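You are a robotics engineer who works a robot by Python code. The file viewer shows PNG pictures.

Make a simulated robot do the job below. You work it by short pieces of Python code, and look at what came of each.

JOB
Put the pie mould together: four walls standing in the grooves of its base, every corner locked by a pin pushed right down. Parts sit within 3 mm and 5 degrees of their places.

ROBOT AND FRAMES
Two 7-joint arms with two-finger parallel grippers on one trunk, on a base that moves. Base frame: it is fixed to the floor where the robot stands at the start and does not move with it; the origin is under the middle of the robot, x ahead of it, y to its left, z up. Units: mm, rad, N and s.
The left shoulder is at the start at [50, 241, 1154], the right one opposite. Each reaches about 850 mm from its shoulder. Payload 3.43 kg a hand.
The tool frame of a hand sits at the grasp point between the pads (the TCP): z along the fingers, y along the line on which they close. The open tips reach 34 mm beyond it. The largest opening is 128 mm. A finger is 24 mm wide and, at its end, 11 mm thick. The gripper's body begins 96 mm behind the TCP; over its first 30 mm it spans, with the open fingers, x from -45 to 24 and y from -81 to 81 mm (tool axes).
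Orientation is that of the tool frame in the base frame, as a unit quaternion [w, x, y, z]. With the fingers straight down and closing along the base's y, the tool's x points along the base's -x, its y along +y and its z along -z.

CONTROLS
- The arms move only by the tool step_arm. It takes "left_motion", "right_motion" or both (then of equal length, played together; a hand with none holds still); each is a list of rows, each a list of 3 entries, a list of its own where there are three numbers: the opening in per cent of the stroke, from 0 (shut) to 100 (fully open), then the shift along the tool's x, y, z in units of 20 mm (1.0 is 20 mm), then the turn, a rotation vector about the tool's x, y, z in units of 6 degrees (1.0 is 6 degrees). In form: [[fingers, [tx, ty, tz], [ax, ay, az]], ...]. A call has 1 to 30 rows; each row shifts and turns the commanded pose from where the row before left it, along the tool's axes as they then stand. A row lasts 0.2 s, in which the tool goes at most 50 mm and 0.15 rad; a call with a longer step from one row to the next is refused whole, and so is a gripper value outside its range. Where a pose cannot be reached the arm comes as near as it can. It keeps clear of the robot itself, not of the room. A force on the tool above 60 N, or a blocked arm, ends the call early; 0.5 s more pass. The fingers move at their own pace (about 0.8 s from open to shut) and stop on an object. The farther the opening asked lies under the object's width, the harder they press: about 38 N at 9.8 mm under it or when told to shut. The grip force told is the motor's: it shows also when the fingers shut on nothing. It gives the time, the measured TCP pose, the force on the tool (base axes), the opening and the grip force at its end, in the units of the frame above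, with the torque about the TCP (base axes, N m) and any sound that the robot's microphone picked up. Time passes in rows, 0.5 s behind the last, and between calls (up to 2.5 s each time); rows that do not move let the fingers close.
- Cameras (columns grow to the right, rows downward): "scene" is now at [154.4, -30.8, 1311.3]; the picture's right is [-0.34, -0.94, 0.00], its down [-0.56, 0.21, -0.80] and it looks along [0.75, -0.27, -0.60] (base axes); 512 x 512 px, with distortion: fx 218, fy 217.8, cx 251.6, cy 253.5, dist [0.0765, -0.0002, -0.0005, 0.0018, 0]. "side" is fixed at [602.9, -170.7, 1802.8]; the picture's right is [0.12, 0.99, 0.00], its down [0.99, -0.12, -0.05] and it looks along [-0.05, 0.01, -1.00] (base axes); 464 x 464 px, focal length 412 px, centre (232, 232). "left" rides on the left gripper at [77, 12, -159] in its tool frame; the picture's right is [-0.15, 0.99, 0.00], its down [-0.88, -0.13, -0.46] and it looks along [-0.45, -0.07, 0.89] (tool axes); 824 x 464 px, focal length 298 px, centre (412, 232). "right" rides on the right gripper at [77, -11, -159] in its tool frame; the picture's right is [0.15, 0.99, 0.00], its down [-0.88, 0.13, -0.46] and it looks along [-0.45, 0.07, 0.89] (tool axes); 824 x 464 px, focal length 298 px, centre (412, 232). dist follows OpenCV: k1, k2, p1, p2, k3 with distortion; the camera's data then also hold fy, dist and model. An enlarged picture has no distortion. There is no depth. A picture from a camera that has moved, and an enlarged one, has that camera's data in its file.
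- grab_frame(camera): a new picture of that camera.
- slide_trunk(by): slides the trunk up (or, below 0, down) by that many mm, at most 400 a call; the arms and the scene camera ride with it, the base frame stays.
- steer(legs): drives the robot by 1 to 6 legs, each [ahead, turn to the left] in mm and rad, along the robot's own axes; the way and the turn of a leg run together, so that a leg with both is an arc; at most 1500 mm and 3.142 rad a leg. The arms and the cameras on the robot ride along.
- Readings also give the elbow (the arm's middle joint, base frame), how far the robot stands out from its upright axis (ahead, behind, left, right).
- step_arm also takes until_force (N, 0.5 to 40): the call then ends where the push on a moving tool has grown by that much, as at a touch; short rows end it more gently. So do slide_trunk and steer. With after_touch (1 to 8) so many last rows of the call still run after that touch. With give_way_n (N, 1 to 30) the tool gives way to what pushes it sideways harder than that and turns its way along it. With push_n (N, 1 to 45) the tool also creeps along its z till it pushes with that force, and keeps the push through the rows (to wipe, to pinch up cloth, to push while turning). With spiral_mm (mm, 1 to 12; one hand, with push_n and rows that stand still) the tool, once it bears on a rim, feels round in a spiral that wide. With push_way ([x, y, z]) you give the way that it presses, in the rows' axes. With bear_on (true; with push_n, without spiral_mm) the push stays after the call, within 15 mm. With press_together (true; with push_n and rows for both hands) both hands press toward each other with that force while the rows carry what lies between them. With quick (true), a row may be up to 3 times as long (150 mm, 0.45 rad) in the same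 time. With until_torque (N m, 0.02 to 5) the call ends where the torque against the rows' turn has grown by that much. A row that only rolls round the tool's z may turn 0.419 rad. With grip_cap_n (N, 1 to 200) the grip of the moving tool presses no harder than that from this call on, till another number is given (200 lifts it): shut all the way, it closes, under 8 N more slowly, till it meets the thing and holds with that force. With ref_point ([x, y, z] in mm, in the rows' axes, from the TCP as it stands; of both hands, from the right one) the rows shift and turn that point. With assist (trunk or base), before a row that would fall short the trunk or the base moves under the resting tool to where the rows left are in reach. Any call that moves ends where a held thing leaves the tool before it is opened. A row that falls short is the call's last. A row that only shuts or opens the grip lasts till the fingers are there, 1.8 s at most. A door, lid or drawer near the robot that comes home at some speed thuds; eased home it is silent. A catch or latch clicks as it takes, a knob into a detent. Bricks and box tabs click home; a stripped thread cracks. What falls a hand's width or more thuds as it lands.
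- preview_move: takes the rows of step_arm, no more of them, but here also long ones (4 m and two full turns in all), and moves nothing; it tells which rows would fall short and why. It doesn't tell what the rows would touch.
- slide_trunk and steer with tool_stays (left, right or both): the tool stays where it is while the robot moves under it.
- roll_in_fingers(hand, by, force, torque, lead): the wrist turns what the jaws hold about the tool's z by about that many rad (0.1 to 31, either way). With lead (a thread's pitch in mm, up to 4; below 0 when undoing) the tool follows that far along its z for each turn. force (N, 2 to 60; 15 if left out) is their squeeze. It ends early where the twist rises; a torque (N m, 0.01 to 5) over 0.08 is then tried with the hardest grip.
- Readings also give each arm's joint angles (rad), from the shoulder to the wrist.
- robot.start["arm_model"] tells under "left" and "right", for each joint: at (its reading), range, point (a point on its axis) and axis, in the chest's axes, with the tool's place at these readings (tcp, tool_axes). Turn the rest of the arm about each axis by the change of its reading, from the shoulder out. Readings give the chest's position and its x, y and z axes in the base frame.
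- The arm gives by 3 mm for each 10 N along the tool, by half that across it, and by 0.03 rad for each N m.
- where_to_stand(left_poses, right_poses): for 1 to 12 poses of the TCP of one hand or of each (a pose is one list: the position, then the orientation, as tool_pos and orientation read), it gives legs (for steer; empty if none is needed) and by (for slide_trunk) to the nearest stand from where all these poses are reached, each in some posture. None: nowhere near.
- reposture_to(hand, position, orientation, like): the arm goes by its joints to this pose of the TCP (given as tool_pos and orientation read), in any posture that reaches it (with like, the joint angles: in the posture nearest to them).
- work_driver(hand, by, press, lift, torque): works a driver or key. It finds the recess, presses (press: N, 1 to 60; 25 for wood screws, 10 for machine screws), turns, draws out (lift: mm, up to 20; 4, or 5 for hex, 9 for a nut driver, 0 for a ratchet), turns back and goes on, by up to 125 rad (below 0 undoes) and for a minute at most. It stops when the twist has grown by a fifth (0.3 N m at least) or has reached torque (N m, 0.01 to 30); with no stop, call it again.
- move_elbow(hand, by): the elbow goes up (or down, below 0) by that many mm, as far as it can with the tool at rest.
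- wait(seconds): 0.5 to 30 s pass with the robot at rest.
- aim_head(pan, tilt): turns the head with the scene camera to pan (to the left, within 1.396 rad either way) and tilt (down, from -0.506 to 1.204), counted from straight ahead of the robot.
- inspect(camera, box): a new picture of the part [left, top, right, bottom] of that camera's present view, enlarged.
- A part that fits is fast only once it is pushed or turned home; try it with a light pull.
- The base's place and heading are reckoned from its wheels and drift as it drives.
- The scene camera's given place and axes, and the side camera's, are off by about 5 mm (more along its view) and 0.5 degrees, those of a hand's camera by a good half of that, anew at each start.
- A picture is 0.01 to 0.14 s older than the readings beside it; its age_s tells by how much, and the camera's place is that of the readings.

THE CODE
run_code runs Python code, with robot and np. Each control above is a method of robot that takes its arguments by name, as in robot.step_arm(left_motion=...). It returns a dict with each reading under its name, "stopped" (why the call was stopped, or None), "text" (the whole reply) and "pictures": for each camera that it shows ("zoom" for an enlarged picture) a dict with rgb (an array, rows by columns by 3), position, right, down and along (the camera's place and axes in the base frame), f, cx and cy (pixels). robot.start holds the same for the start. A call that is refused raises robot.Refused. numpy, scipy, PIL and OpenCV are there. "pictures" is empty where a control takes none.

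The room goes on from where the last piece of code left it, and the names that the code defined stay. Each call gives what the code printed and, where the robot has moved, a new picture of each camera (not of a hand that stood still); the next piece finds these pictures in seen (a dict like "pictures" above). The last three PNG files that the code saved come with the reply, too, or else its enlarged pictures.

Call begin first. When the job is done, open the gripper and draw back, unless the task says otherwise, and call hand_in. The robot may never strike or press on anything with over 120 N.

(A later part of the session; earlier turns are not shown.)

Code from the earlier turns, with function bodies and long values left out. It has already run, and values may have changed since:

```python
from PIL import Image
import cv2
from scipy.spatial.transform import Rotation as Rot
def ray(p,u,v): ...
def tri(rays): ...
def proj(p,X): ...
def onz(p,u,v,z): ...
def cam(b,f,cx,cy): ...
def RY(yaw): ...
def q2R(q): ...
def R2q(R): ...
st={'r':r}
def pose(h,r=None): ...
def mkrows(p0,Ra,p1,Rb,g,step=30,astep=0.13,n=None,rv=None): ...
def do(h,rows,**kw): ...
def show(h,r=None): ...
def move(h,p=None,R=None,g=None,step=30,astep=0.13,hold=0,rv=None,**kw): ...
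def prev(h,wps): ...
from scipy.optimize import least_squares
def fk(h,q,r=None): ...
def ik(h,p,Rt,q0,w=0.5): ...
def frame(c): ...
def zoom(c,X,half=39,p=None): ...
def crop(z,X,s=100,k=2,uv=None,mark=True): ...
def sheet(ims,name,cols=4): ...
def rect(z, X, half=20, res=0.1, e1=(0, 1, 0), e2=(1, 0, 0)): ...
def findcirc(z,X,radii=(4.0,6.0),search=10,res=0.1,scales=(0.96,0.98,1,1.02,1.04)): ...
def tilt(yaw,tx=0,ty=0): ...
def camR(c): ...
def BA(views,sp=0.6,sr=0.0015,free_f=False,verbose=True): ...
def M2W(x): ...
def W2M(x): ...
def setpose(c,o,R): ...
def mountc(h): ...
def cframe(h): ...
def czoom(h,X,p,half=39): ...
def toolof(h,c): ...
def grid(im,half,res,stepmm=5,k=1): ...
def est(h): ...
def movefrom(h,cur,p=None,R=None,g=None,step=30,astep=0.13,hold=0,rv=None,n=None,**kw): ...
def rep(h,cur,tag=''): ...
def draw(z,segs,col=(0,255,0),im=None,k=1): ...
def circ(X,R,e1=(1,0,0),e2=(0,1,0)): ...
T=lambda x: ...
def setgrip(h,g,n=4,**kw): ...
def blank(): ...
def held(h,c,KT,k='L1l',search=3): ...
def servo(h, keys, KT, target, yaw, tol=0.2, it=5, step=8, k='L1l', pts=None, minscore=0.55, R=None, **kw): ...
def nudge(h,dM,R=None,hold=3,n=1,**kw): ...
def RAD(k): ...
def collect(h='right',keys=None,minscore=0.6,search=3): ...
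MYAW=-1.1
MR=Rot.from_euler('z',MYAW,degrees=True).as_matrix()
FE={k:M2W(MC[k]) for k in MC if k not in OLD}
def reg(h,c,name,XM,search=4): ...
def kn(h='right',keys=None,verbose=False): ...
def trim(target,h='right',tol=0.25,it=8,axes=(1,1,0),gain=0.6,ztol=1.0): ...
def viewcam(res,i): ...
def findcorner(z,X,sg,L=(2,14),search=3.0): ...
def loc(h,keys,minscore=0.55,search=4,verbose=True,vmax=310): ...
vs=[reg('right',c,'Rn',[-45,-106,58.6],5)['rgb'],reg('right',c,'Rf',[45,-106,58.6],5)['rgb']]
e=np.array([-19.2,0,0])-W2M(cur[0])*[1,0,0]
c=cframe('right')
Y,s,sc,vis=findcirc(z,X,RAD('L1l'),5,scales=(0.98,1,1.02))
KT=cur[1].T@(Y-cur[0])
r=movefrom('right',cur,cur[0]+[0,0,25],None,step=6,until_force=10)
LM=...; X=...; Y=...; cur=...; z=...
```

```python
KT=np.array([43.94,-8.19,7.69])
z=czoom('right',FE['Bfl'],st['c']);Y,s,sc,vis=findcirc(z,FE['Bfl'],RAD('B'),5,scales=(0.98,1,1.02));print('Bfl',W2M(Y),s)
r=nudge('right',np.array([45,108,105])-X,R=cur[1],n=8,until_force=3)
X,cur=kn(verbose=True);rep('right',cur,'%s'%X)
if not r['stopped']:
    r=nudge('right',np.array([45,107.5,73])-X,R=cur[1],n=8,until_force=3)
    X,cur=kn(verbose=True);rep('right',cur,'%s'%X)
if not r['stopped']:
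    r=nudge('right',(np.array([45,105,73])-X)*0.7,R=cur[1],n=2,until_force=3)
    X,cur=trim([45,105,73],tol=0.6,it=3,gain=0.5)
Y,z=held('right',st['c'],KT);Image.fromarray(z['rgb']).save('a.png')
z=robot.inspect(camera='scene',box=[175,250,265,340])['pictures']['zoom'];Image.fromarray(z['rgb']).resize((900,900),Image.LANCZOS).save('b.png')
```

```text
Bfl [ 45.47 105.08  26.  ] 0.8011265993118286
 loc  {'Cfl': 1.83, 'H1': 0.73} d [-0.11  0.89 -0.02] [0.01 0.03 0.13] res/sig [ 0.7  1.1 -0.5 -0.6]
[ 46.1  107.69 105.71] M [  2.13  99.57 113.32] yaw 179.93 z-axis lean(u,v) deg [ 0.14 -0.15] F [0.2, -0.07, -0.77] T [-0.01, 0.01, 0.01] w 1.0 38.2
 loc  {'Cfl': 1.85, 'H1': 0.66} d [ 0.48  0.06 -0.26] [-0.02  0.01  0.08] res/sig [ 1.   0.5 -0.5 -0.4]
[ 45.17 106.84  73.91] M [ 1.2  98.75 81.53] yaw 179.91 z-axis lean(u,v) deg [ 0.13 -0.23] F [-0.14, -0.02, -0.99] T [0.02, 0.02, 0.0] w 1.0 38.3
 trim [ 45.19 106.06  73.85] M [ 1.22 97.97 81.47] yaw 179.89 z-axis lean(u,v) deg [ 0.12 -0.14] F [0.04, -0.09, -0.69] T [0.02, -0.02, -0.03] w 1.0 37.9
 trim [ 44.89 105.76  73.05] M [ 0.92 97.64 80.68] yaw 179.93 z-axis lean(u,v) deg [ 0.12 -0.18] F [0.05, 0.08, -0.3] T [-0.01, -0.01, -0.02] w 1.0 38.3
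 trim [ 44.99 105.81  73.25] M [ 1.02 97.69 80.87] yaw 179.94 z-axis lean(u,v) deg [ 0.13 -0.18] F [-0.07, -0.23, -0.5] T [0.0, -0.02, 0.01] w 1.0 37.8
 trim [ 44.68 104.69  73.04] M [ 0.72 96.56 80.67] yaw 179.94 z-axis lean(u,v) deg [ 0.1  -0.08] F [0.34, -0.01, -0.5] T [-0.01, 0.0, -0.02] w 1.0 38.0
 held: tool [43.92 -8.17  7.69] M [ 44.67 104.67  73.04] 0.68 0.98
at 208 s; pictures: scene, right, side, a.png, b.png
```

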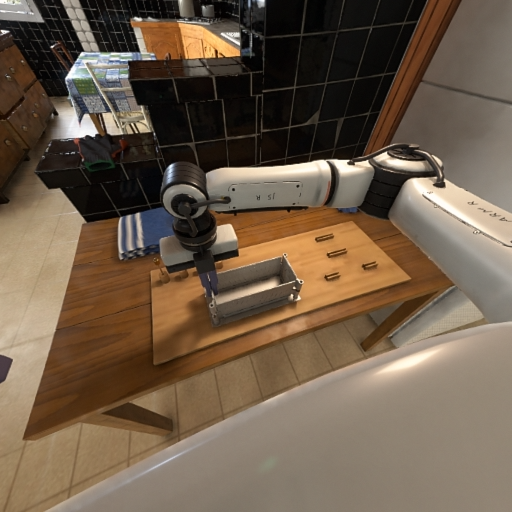

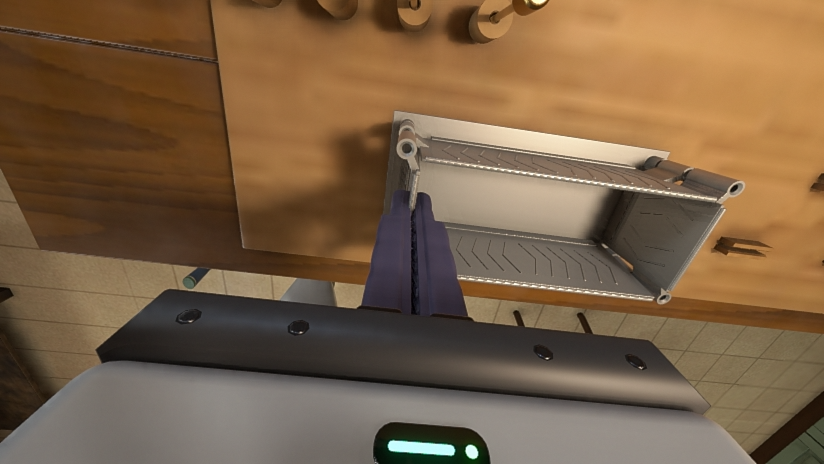

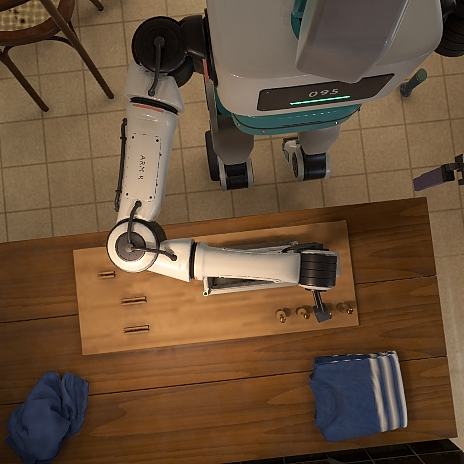

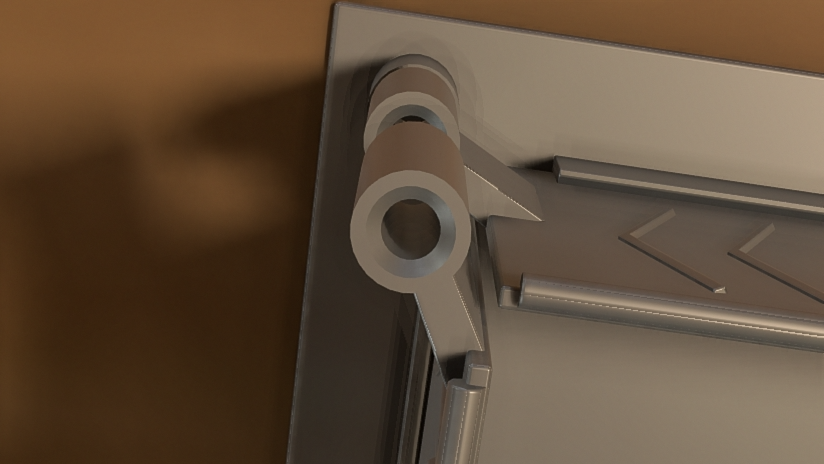

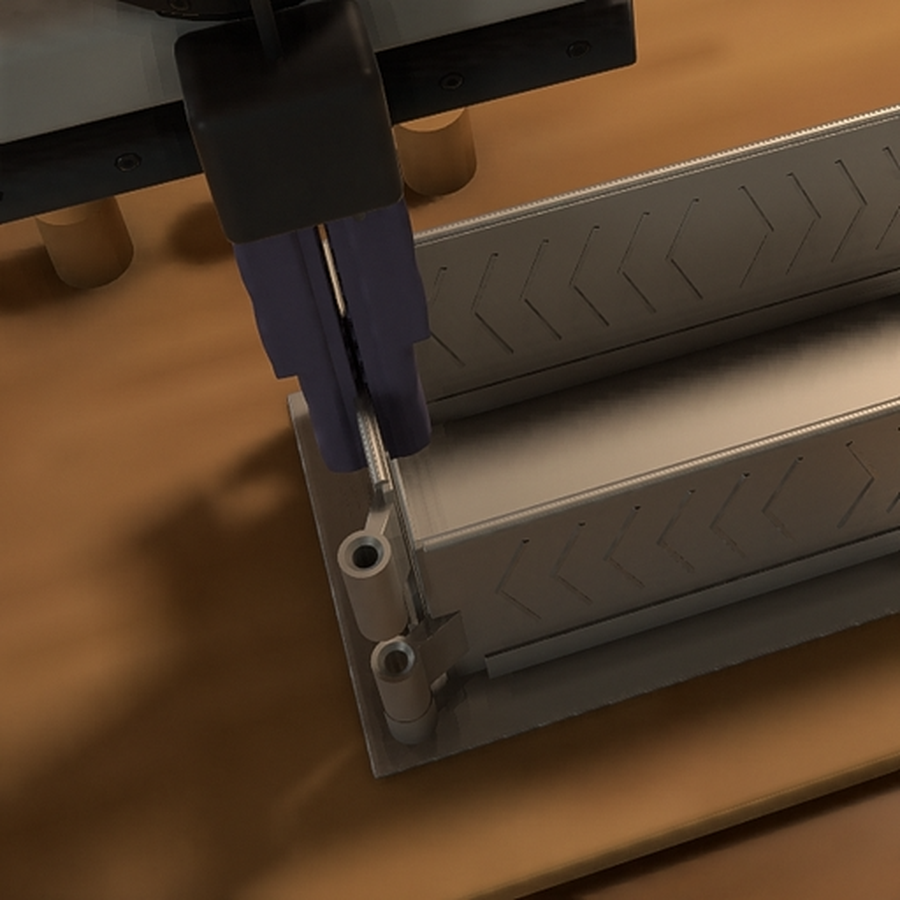

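```python
r=nudge('right',[0.2,0.3,-10],R=cur[1],n=10,until_force=4)
X,cur=kn();rep('right',cur,'%s'%X)
if not r['stopped']:
    r=nudge('right',[np.clip((45-X[0])*0.6,-1,1),0,-8],R=cur[1],n=12,hold=0,until_force=4)
    X,cur=kn();rep('right',cur,'%s'%X)
    if X[2]<60: X,cur=trim([45,105,0],axes=(1,0,0),it=4,tol=0.35,gain=0.5)
Y,z=held('right',st['c'],KT);Image.fromarray(z['rgb']).save('a.png')
z=robot.inspect(camera='scene',box=[175,250,265,340])['pictures']['zoom'];Image.fromarray(z['rgb']).resize((900,900),Image.LANCZOS).save('b.png')
```

```text
[ 44.68 104.58  62.49] M [ 0.72 96.46 70.12] yaw 179.93 z-axis lean(u,v) deg [ 0.1 -0.1] F [0.15, 0.48, -0.37] T [0.0, 0.01, 0.0] w 1.0 38.1
STOPPED stopped in row 10 (right hand): the force on the tool changed by as much as was asked; the commanded pose now lies on the row's line, as far along as the tool got
[ 45.54 104.72  58.11] M [ 1.58 96.61 65.76] yaw 179.94 z-axis lean(u,v) deg [ 0.08 -0.19] F [-0.7, 0.2, 0.7] T [0.02, 0.08, 0.04] w 1.0 37.9
 trim [ 45.54 104.73  58.11] M [ 1.58 96.61 65.77] yaw 179.94 z-axis lean(u,v) deg [ 0.08 -0.19] F [-0.7, 0.2, 0.7] T [0.02, 0.08, 0.04] w 1.0 37.9
 trim [ 45.66 104.66  58.09] M [ 1.7  96.56 65.79] yaw 179.92 z-axis lean(u,v) deg [ 0.02 -0.17] F [0.16, -0.05, -0.34] T [0.04, 0.05, 0.02] w 1.0 38.2
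 trim [ 45.34 104.29  58.19] M [ 1.36 96.1  65.66] yaw 179.98 z-axis lean(u,v) deg [0.26 0.1 ] F [0.07, 1.54, -0.26] T [0.11, -0.01, 0.03] w 1.0 37.9
 held: tool [43.91 -8.21  7.69] M [ 45.31 104.31  58.19] 0.69 0.98
at 215 s; pictures: scene, right, side, a.png, b.png
```

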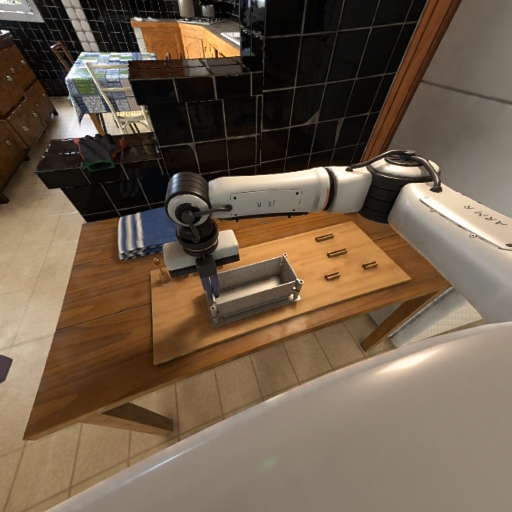

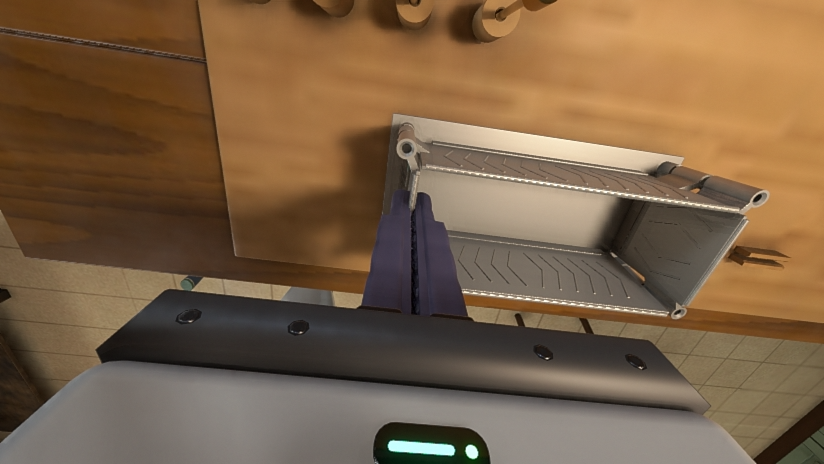

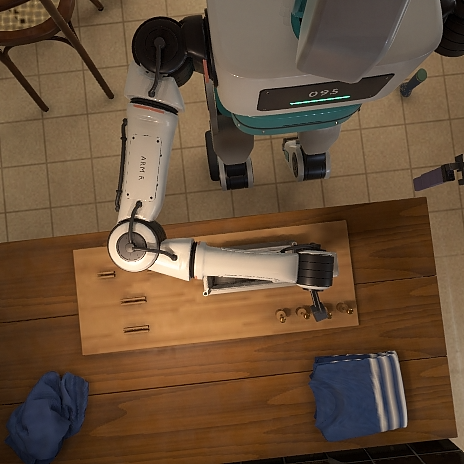

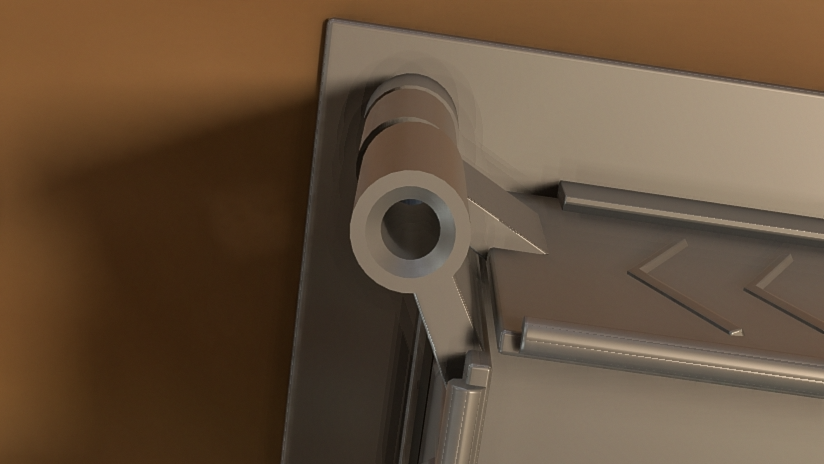

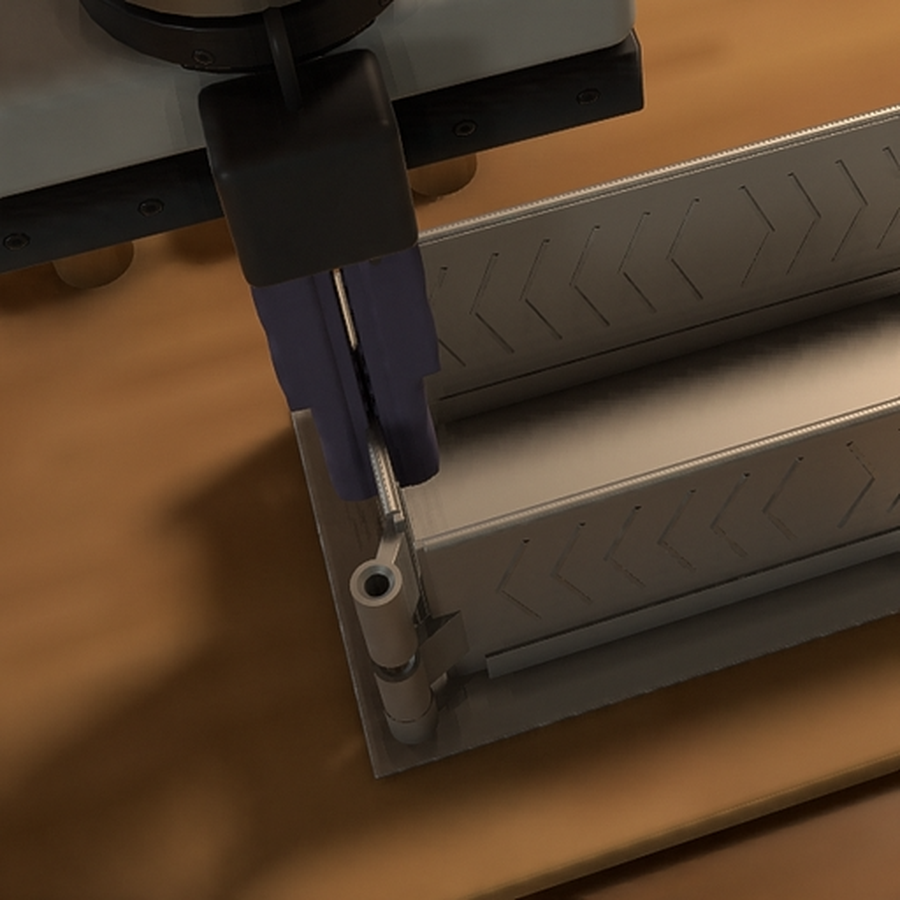

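```python
nudge('right',[-0.2,0.5,0],R=cur[1],hold=2);X,cur=kn();rep('right',cur,'%s'%X)
setgrip('right',6,2);setgrip('right',20,3);show('right')
movefrom('right',cur,cur[0]+[0,0,80],None,step=15,hold=2)
c=loc('right',LM);rep('right',toolof('right',c))
vs=[reg('right',c,'Lf',[45,108,58.],5)['rgb']]
move('right',M2W([120,60,135]),-180+MYAW,g=24,hold=2)
c=loc('right',['H1','H2','H3','H4','Cfl']);cur=toolof('right',c);rep('right',cur)
for k in ('P1','P2','P3','P4'):
    z=reg('right',c,k,W2M(FE[k]),3)
    if k=='P1':vs.append(z['rgb'])
sheet(vs,'a.png',2)
```

```text
[ 45.37 104.42  58.14] M [ 1.4  96.26 65.68] yaw 179.96 z-axis lean(u,v) deg [ 0.19 -0.01] F [-0.03, 0.72, 0.26] T [0.05, 0.01, 0.04] w 1.0 38.1
right t 217.5 p [650.8 -36.9 873.5] yaw/ty/tx [178.74  -0.11  -0.  ] F [-1.6, 0.1, 0.1] T [-0.03, 0.03, 0.01] w 25.3 gf 0.1
 loc  {'Cfl': 1.77, 'H1': 0.7, 'H3': 0.6} d [ 0.77  0.14 -0.04] [-0.02 -0.03  0.11] res/sig [ 1.6  0.3 -0.5 -0.3 -0.4  0. ]
 M [  1.07  97.26 145.34] yaw 179.97 z-axis lean(u,v) deg [0.16 0.03] F [-0.39, 0.21, 0.17] T [0.04, 0.0, -0.02] w 25.3 0.1
 reg Lf [ 45.41 109.23  58.  ] 0.68 0.98
 loc  {'H1': 0.77, 'H2': 0.75, 'H3': 0.75, 'H4': 0.67} d [ 0.22 -0.27 -0.23] [ 0.02 -0.01  0.17] res/sig [ 0.1 -0.7  0.2 -0.5 -0.3  0.8  0.1  0.3]
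 M [119.6   61.39 134.38] yaw -180.00 z-axis lean(u,v) deg [0.08 0.02] F [0.41, -0.05, -0.01] T [0.02, -0.03, 0.0] w 30.4 0.0
 reg P1 [119.97  57.52  79.01] 0.54 1.02
 reg P2 [117.52 111.82  78.93] 0.58 1.02
 reg P3 [122.68 160.59  79.23] 0.77 1.02
 reg P4 [117.87 208.3   79.11] 0.78 1.02
at 221 s; pictures: scene, right, side, a.png
```

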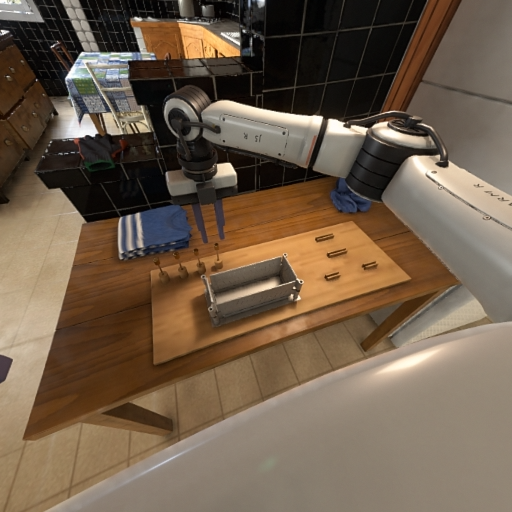

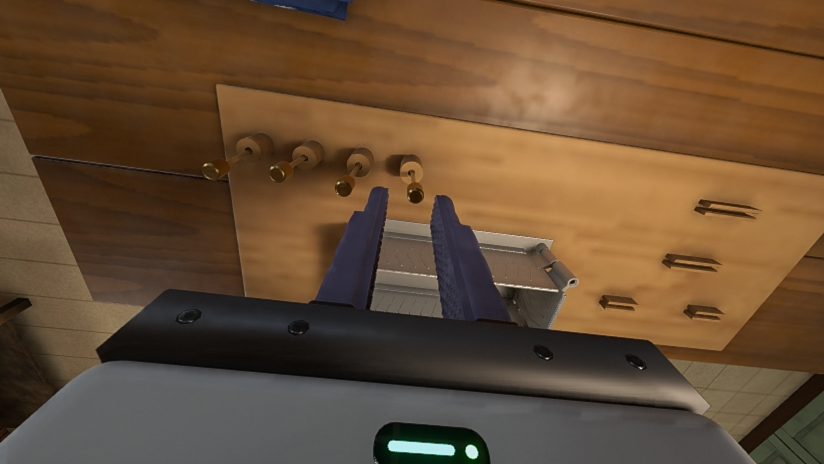

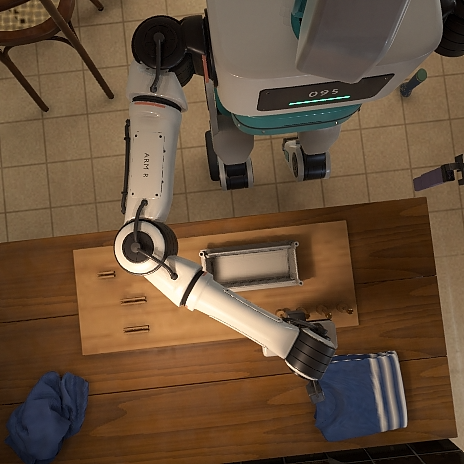

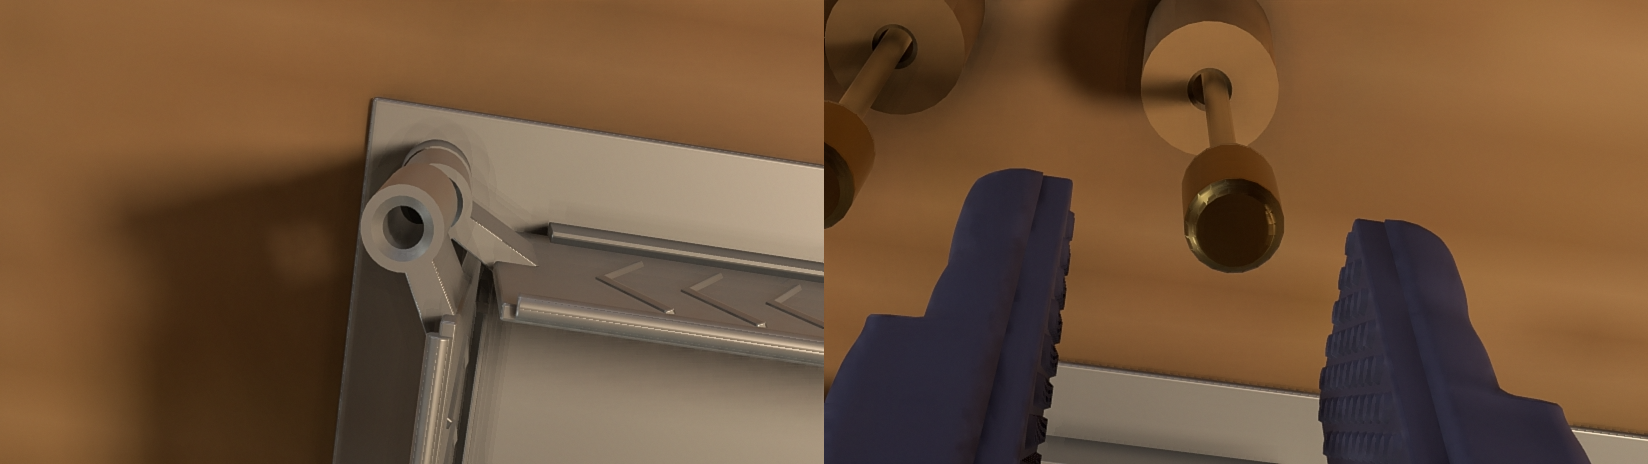

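```python
z=czoom('right',M2W([120,58,65]),c,39)
def axpt(k,zz):
    top=W2M(FE['P'+k]);b=W2M(FE['H'+k]);b=np.array([b[0],b[1],3.]);return M2W(top+(b-top)*(top[2]-zz)/(top[2]-3))
im=None
for hh,col in((14,(255,0,0)),(16,(0,255,0)),(18,(0,128,255))):im=draw(z,[circ(axpt('1',79-hh),6.0)],col,im,k=2)
im=draw(z,[circ(axpt('1',77.4),6.0),circ(axpt('1',40),2.0)],(255,255,255),im,k=2)
Image.fromarray(im[:,400:1300]).save('a.png')
z=czoom('right',M2W([120,210,55]),c,39);im=None
for hh,col in((14,(255,0,0)),(16,(0,255,0)),(18,(0,128,255))):im=draw(z,[circ(axpt('4',79-hh),6.0)],col,im,k=2)
im=draw(z,[circ(axpt('4',77.4),6.0),circ(axpt('4',40),2.0)],(255,255,255),im,k=2)
Image.fromarray(im[:,400:1300]).save('b.png')
```

```text
at 221 s; pictures: a.png, b.png
```

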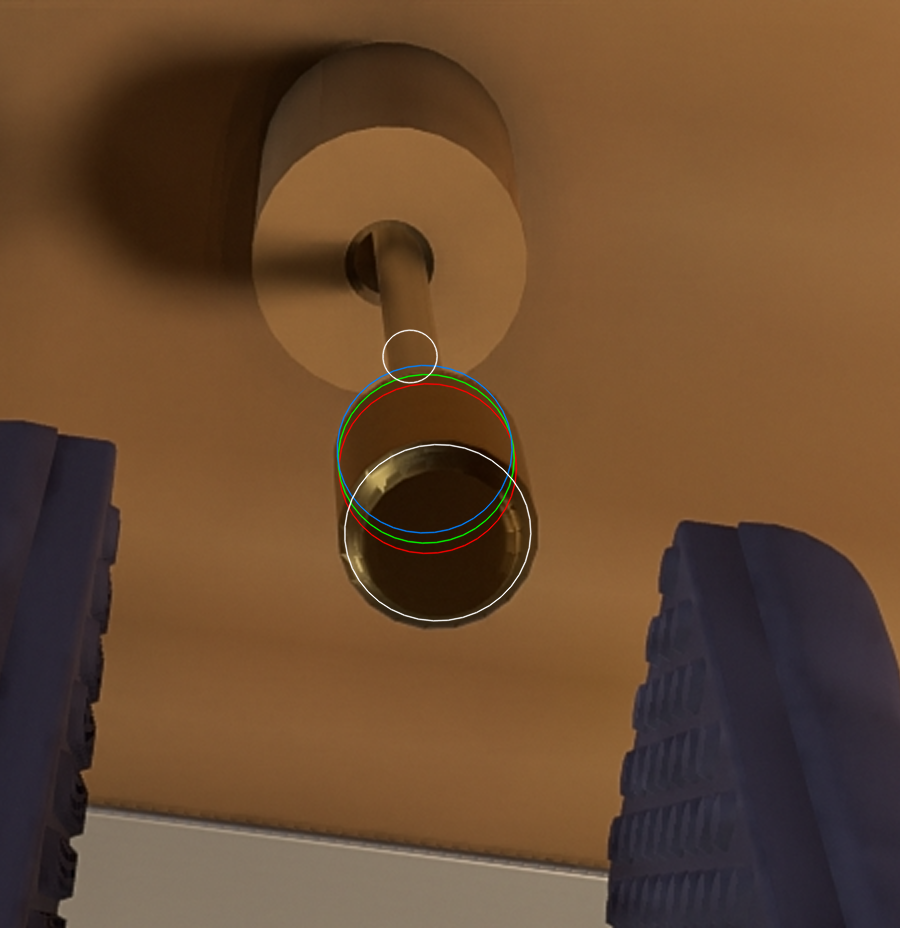

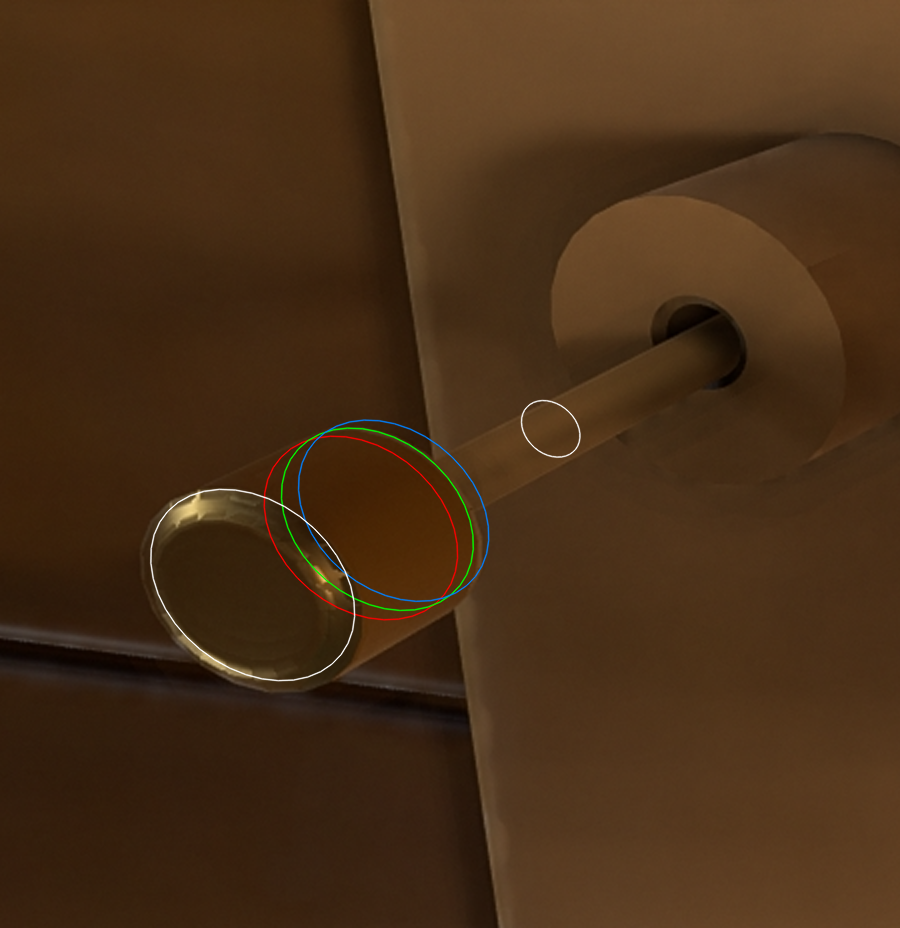

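```python
HK=['H1','H2','H3','H4']
def pickpin(k,yaw):
    h='right';H=W2M(FE['H'+k]);tgt=np.array([H[0],H[1],102.])
    c=loc(h,HK+['Cfl'],verbose=False);cur=toolof(h,c)
    movefrom(h,cur,M2W(tgt),yaw+MYAW,step=10,hold=3,until_force=5)
    for i in range(4):
        c=loc(h,HK,verbose=False);cur=toolof(h,c);rep(h,cur);e=tgt-W2M(cur[0]+cur[1]@[0,0,28]+[0,0,28])
        et=cur[1].T@MR@e
        if (abs(et[1])<0.6 and abs(et[0])<1.5 and abs(e[2])<1.0) or i==3:break
        nudge(h,e*0.55,R=cur[1],hold=2)
    setgrip(h,14,2);setgrip(h,0,4)
    c=loc(h,HK);cur=toolof(h,c);rep(h,cur)
    return c,cur
c,cur=pickpin('1',-180)
z=czoom('right',cur[0]+cur[1]@[0,0,45],c,39);Image.fromarray(cv2.resize(z['rgb'],None,fx=2,fy=2,interpolation=cv2.INTER_CUBIC)[:,400:1300]).save('a.png')
z=robot.inspect(camera='scene',box=[175,210,260,295])['pictures']['zoom'];Image.fromarray(z['rgb']).resize((900,900),Image.LANCZOS).save('b.png')
```

```text
M [120.1   60.1  102.35] yaw -179.54 z-axis lean(u,v) deg [ 0.12 -0.  ] F [0.04, 0.0, 0.03] T [0.01, 0.02, -0.01] w 30.4 0.0
 loc  {'H1': 0.75, 'H2': 0.71, 'H3': 0.75, 'H4': 0.67} d [ 0.73 -0.39 -0.37] [ 0.02 -0.02  0.13] res/sig [ 0.2 -0.8 -0.  -0.2 -0.2  0.6  0.1  0.2]
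 M [120.16  60.07 102.46] yaw -179.55 z-axis lean(u,v) deg [0.12 0.  ] F [-0.19, 0.17, 0.05] T [0.0, 0.01, 0.0] w 11.6 38.2
at 225 s; pictures: scene, right, side, a.png, b.png
```

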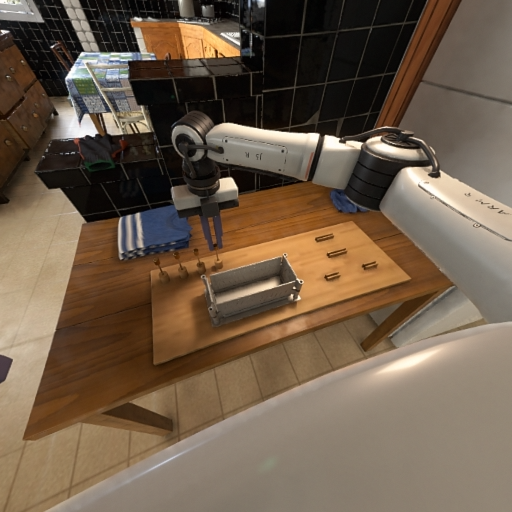

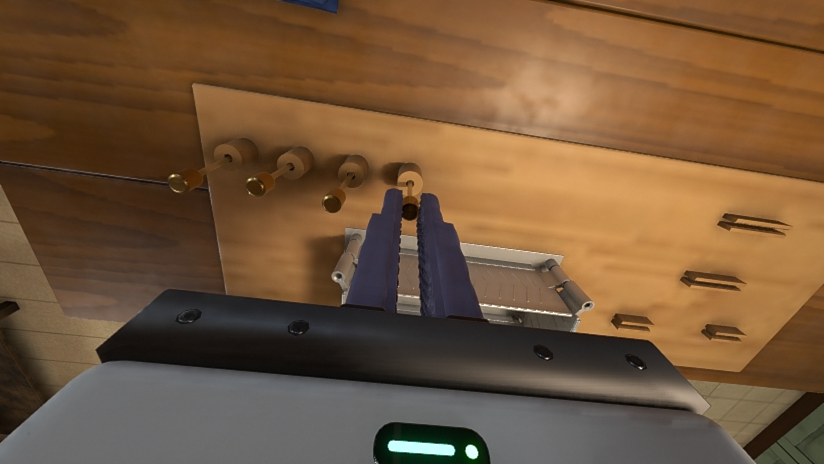

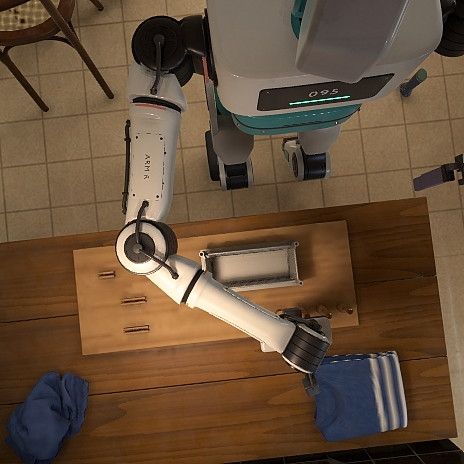

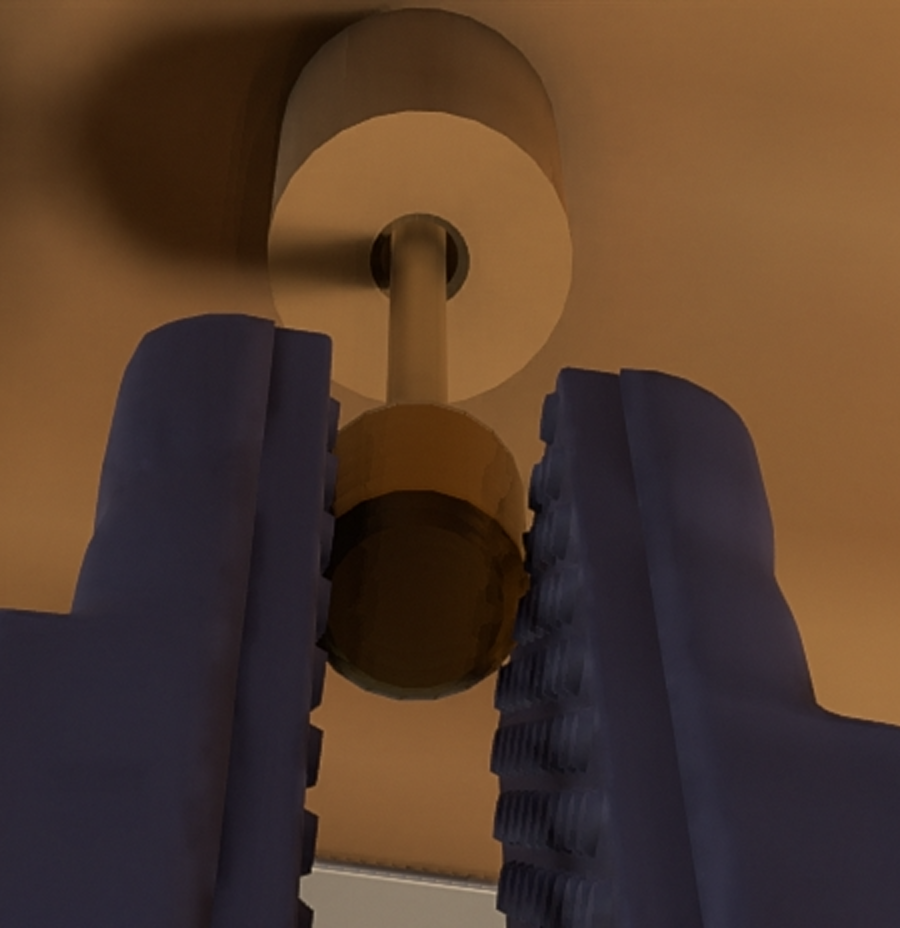

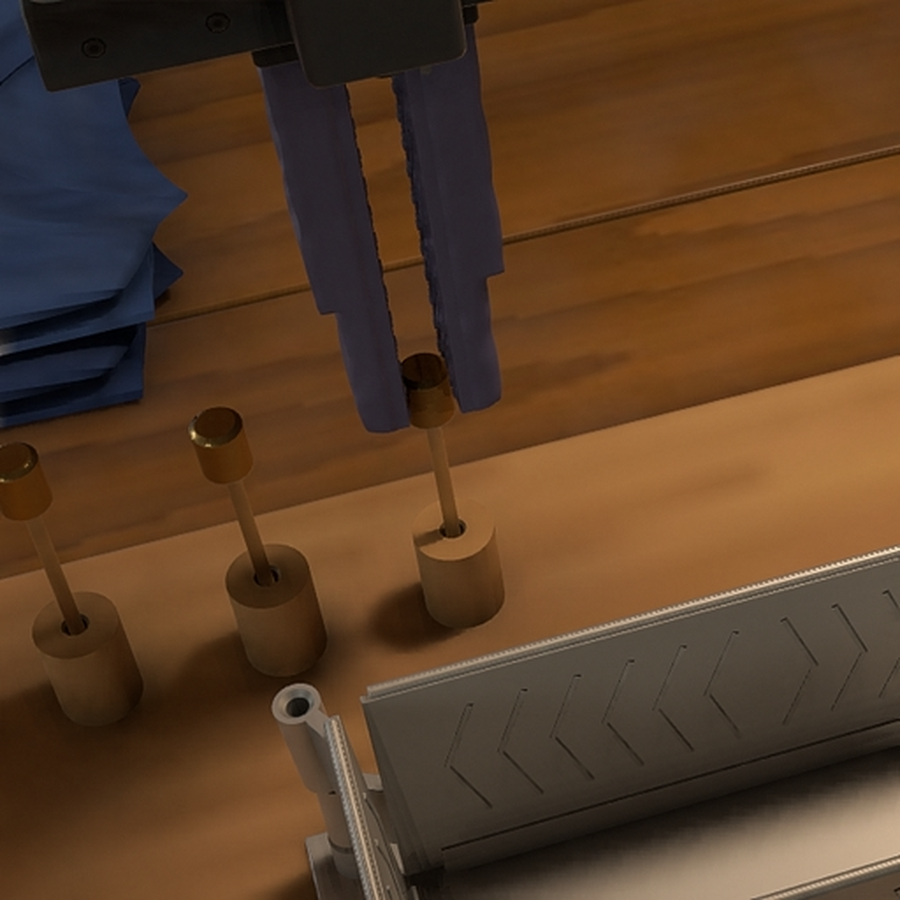

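```python
HT=cur[1].T@(M2W([120,60,79.1])-cur[0]);print('head top in tool',HT)
r=movefrom('right',cur,cur[0]+[0,0,45],None,step=6,hold=2,until_force=8);show('right')
c=loc('right',HK);cur=toolof('right',c);rep('right',cur)
def locfix(cam,keys,search=10):
    # pose of a head/side camera from landmarks
    p=frame(cam);p=dict(p);p.pop('fy',None);obs={}
    for k in keys:
        z=zoom(cam,FE[k],43,p);
        if k[0]=='C':continue
        Y,s,sc,vis=findcirc(z,FE[k],RAD(k),search,scales=(1,))
        if s>0.5:obs[k]=Y
        print(k,W2M(Y)-W2M(FE[k]),round(s,2))
    o0,Rc=p['position'],camR(p)
    def ps(x):return o0+x[:3],Rot.from_rotvec(x[3:]).as_matrix()@Rc
    def f(x):
        o,R=ps(x);rs=[]
        for k,Y in obs.items():
            a=Rc.T@(Y-o0);d=R.T@(FE[k]-o);rs+=list((d[:2]/d[2]-a[:2]/a[2])*d[2]/0.15)
        return np.r_[rs,x[:3]/5,x[3:]/0.009]
    s=least_squares(f,np.zeros(6),x_scale=[1,1,1,.003,.003,.003]);print(s.x[:3],np.degrees(s.x[3:]),np.round(s.fun[:-6],1))
    return setpose(p,*ps(s.x))
cs=locfix('scene',['H1','H2','H3','Lf','Rn'])
T=lambda x:cur[0]+np.array(x,float)@cur[1].T
z=czoom('scene',T([0,0,75]),cs,43)
segs=[T([[HT[0],-6,HT[2]+L],[HT[0],6,HT[2]+L]]) for L in (0,18,80,85,90,95)]
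Image.fromarray(draw(z,segs,k=2)).save('b.png')
z=czoom('right',T([0,0,70]),c,39)
segs=[T([[HT[0],-4,HT[2]+L],[HT[0],4,HT[2]+L]]) for L in (80,85,90,95)]+[T([[HT[0],0,HT[2]],[HT[0],0,HT[2]+95]])]
Image.fromarray(draw(z,segs,k=2)[:,400:1300]).save('a.png');zp=z
```

```text
head top in tool [-0.21  0.07 23.36]
right t 227.2 p [769.4 -74.2 955.8] yaw/ty/tx [179.2   -0.11  -0.  ] F [-0.4, 0.0, 0.5] T [0.01, 0.0, -0.03] w 11.6 gf 38.0
 loc  {'H1': 0.84, 'H2': 0.74, 'H3': 0.72, 'H4': 0.67} d [ 0.32 -0.69  0.21] [ 0.   -0.01  0.1 ] res/sig [ 0.4 -0.4  0.  -0.2 -0.3  0.5  0.   0.1]
 M [120.16  60.76 147.73] yaw -179.55 z-axis lean(u,v) deg [0.12 0.01] F [-0.18, -0.37, 0.01] T [0.01, 0.0, -0.03] w 11.6 38.0
H1 [0.14 4.04 0.  ] 0.64
H2 [0.12 3.2  0.  ] 0.56
H3 [0.01 2.53 0.  ] 0.65
Lf [0.29 3.39 0.  ] 0.68
Rn [1.78 7.49 0.  ] 0.79
[-4.42 -4.36  9.43] [0.09 0.26 0.04] [-0.2  0.2 -0.5  0.3  0.4 -0.3  0.1 -0.2  0.3 -0. ]
at 227 s; pictures: scene, right, side, b.png, a.png
```

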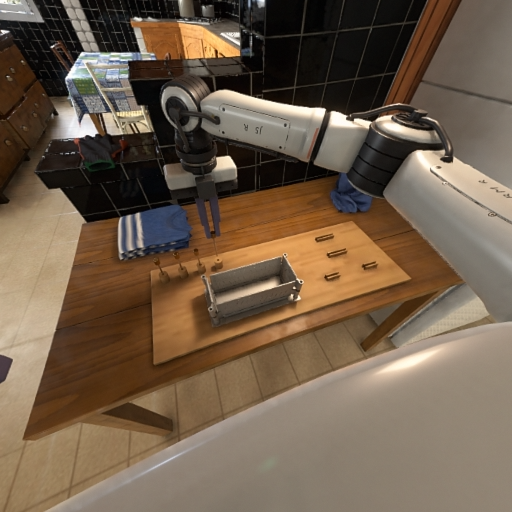

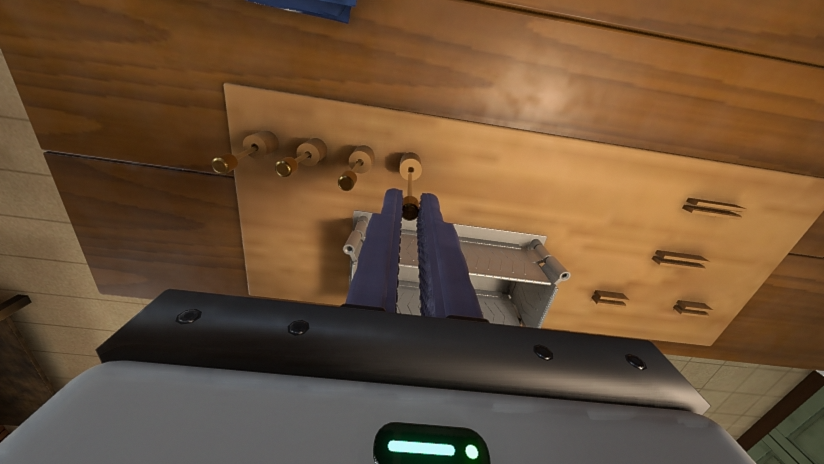

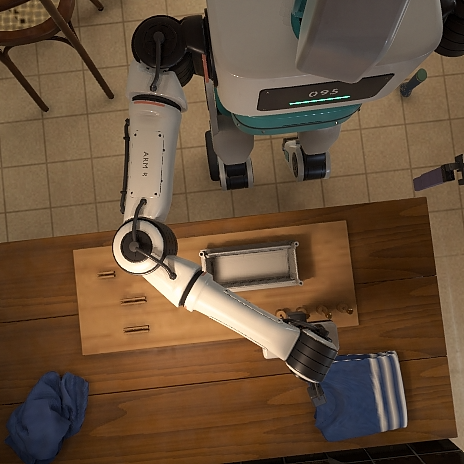

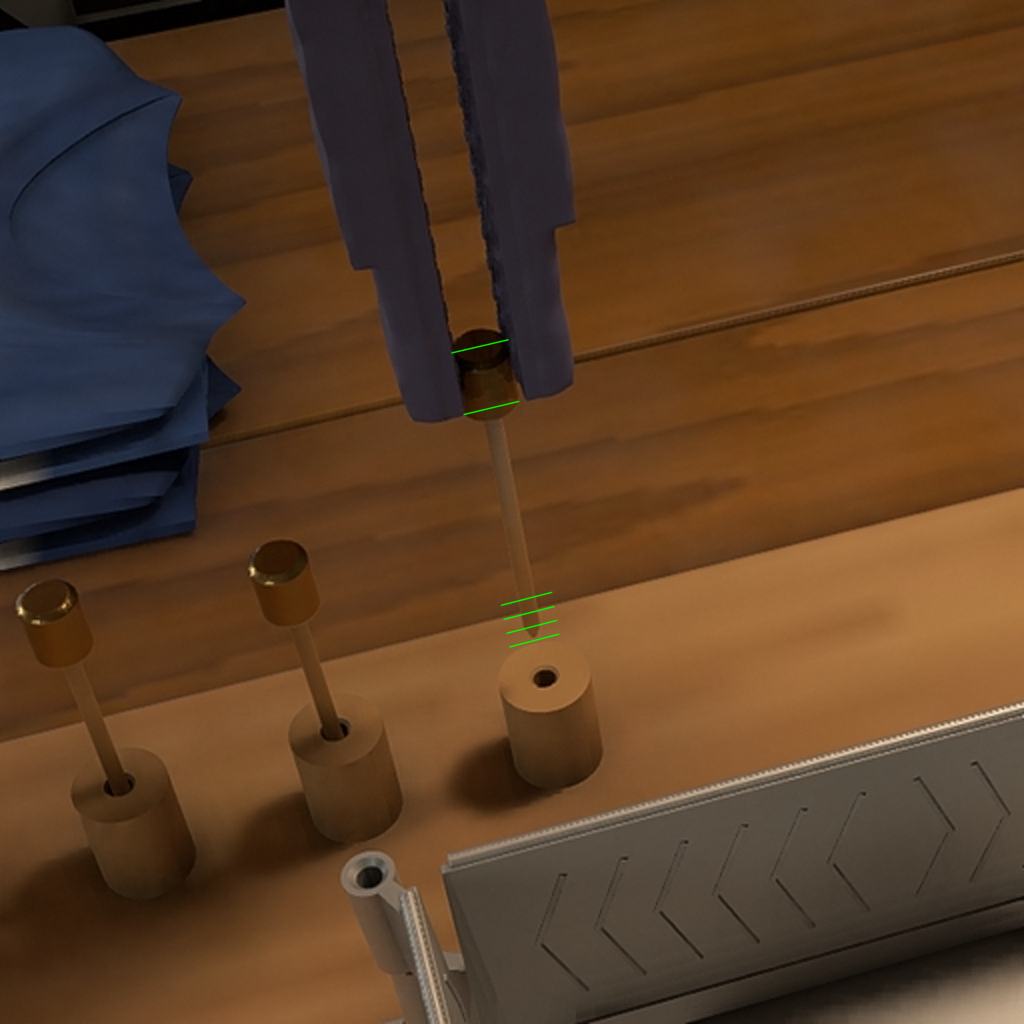

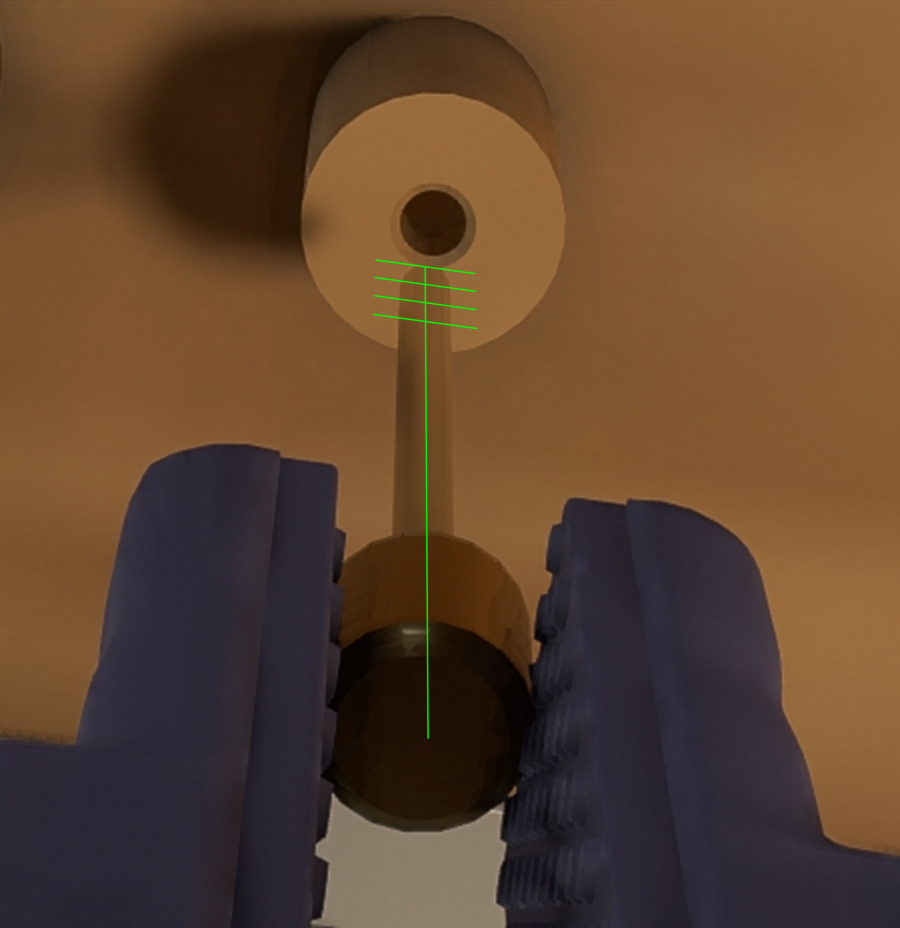

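```python
PL=93.5
KT=HT+[0,0,PL]
movefrom('right',cur,M2W([120,60,195]),-180+MYAW,step=20)
cur=est('right');Rt=RY(-180+MYAW)
movefrom('right',cur,M2W([45.4,109.2,70])-Rt@KT,Rt,step=20,hold=3)
LM=['Cfl','H1','H2','H3','H4']
X,cur=kn(verbose=True);rep('right',cur,'%s'%X)
z=reg('right',st['c'],'Lf',[45.4,109.2,58],4)
tgt=W2M(FE['Lf'])+[0,0,4]
nudge('right',(tgt-X)*[0.7,0.7,1],R=cur[1],n=2,until_force=3)
X,cur=trim(tgt,tol=0.6,it=3,gain=0.5)
z=czoom('right',FE['Lf'],st['c']);Image.fromarray(cv2.resize(z['rgb'],None,fx=2,fy=2,interpolation=cv2.INTER_CUBIC)[:,400:1300]).save('a.png')
def sz(X,name='b.png',half=43):
    z=zoom('scene',M2W(X),half);Image.fromarray(z['rgb']).resize((900,900),Image.LANCZOS).save(name)
sz([45,105,60])
```

```text
loc  {'Cfl': 1.59, 'H1': 0.96, 'H3': 0.58, 'H4': 0.65} d [-0.36  0.12 -0.56] [-0.02 -0.01  0.11] res/sig [ 1.8 -1.  -0.4  0.  -0.5  0.6 -0.1 -0.1]
[ 46.68 108.34  71.27] M [ 47.46 108.29 188.13] yaw 179.95 z-axis lean(u,v) deg [-0.28  0.06] F [-0.38, 0.03, 0.11] T [-0.01, -0.02, 0.03] w 11.6 37.9
 reg Lf [ 45.58 109.31  58.  ] 0.62 0.98
 trim [ 46.68 108.62  61.96] M [ 47.35 108.48 178.81] yaw 179.96 z-axis lean(u,v) deg [-0.23  0.11] F [0.0, -0.04, -0.12] T [0.0, 0.03, 0.03] w 11.6 38.0
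 trim [ 45.84 108.94  63.24] M [ 46.52 108.91 180.09] yaw 179.94 z-axis lean(u,v) deg [-0.23  0.05] F [0.02, 0.06, 0.0] T [-0.01, 0.0, 0.0] w 11.6 38.3
at 232 s; pictures: scene, right, side, a.png, b.png
```

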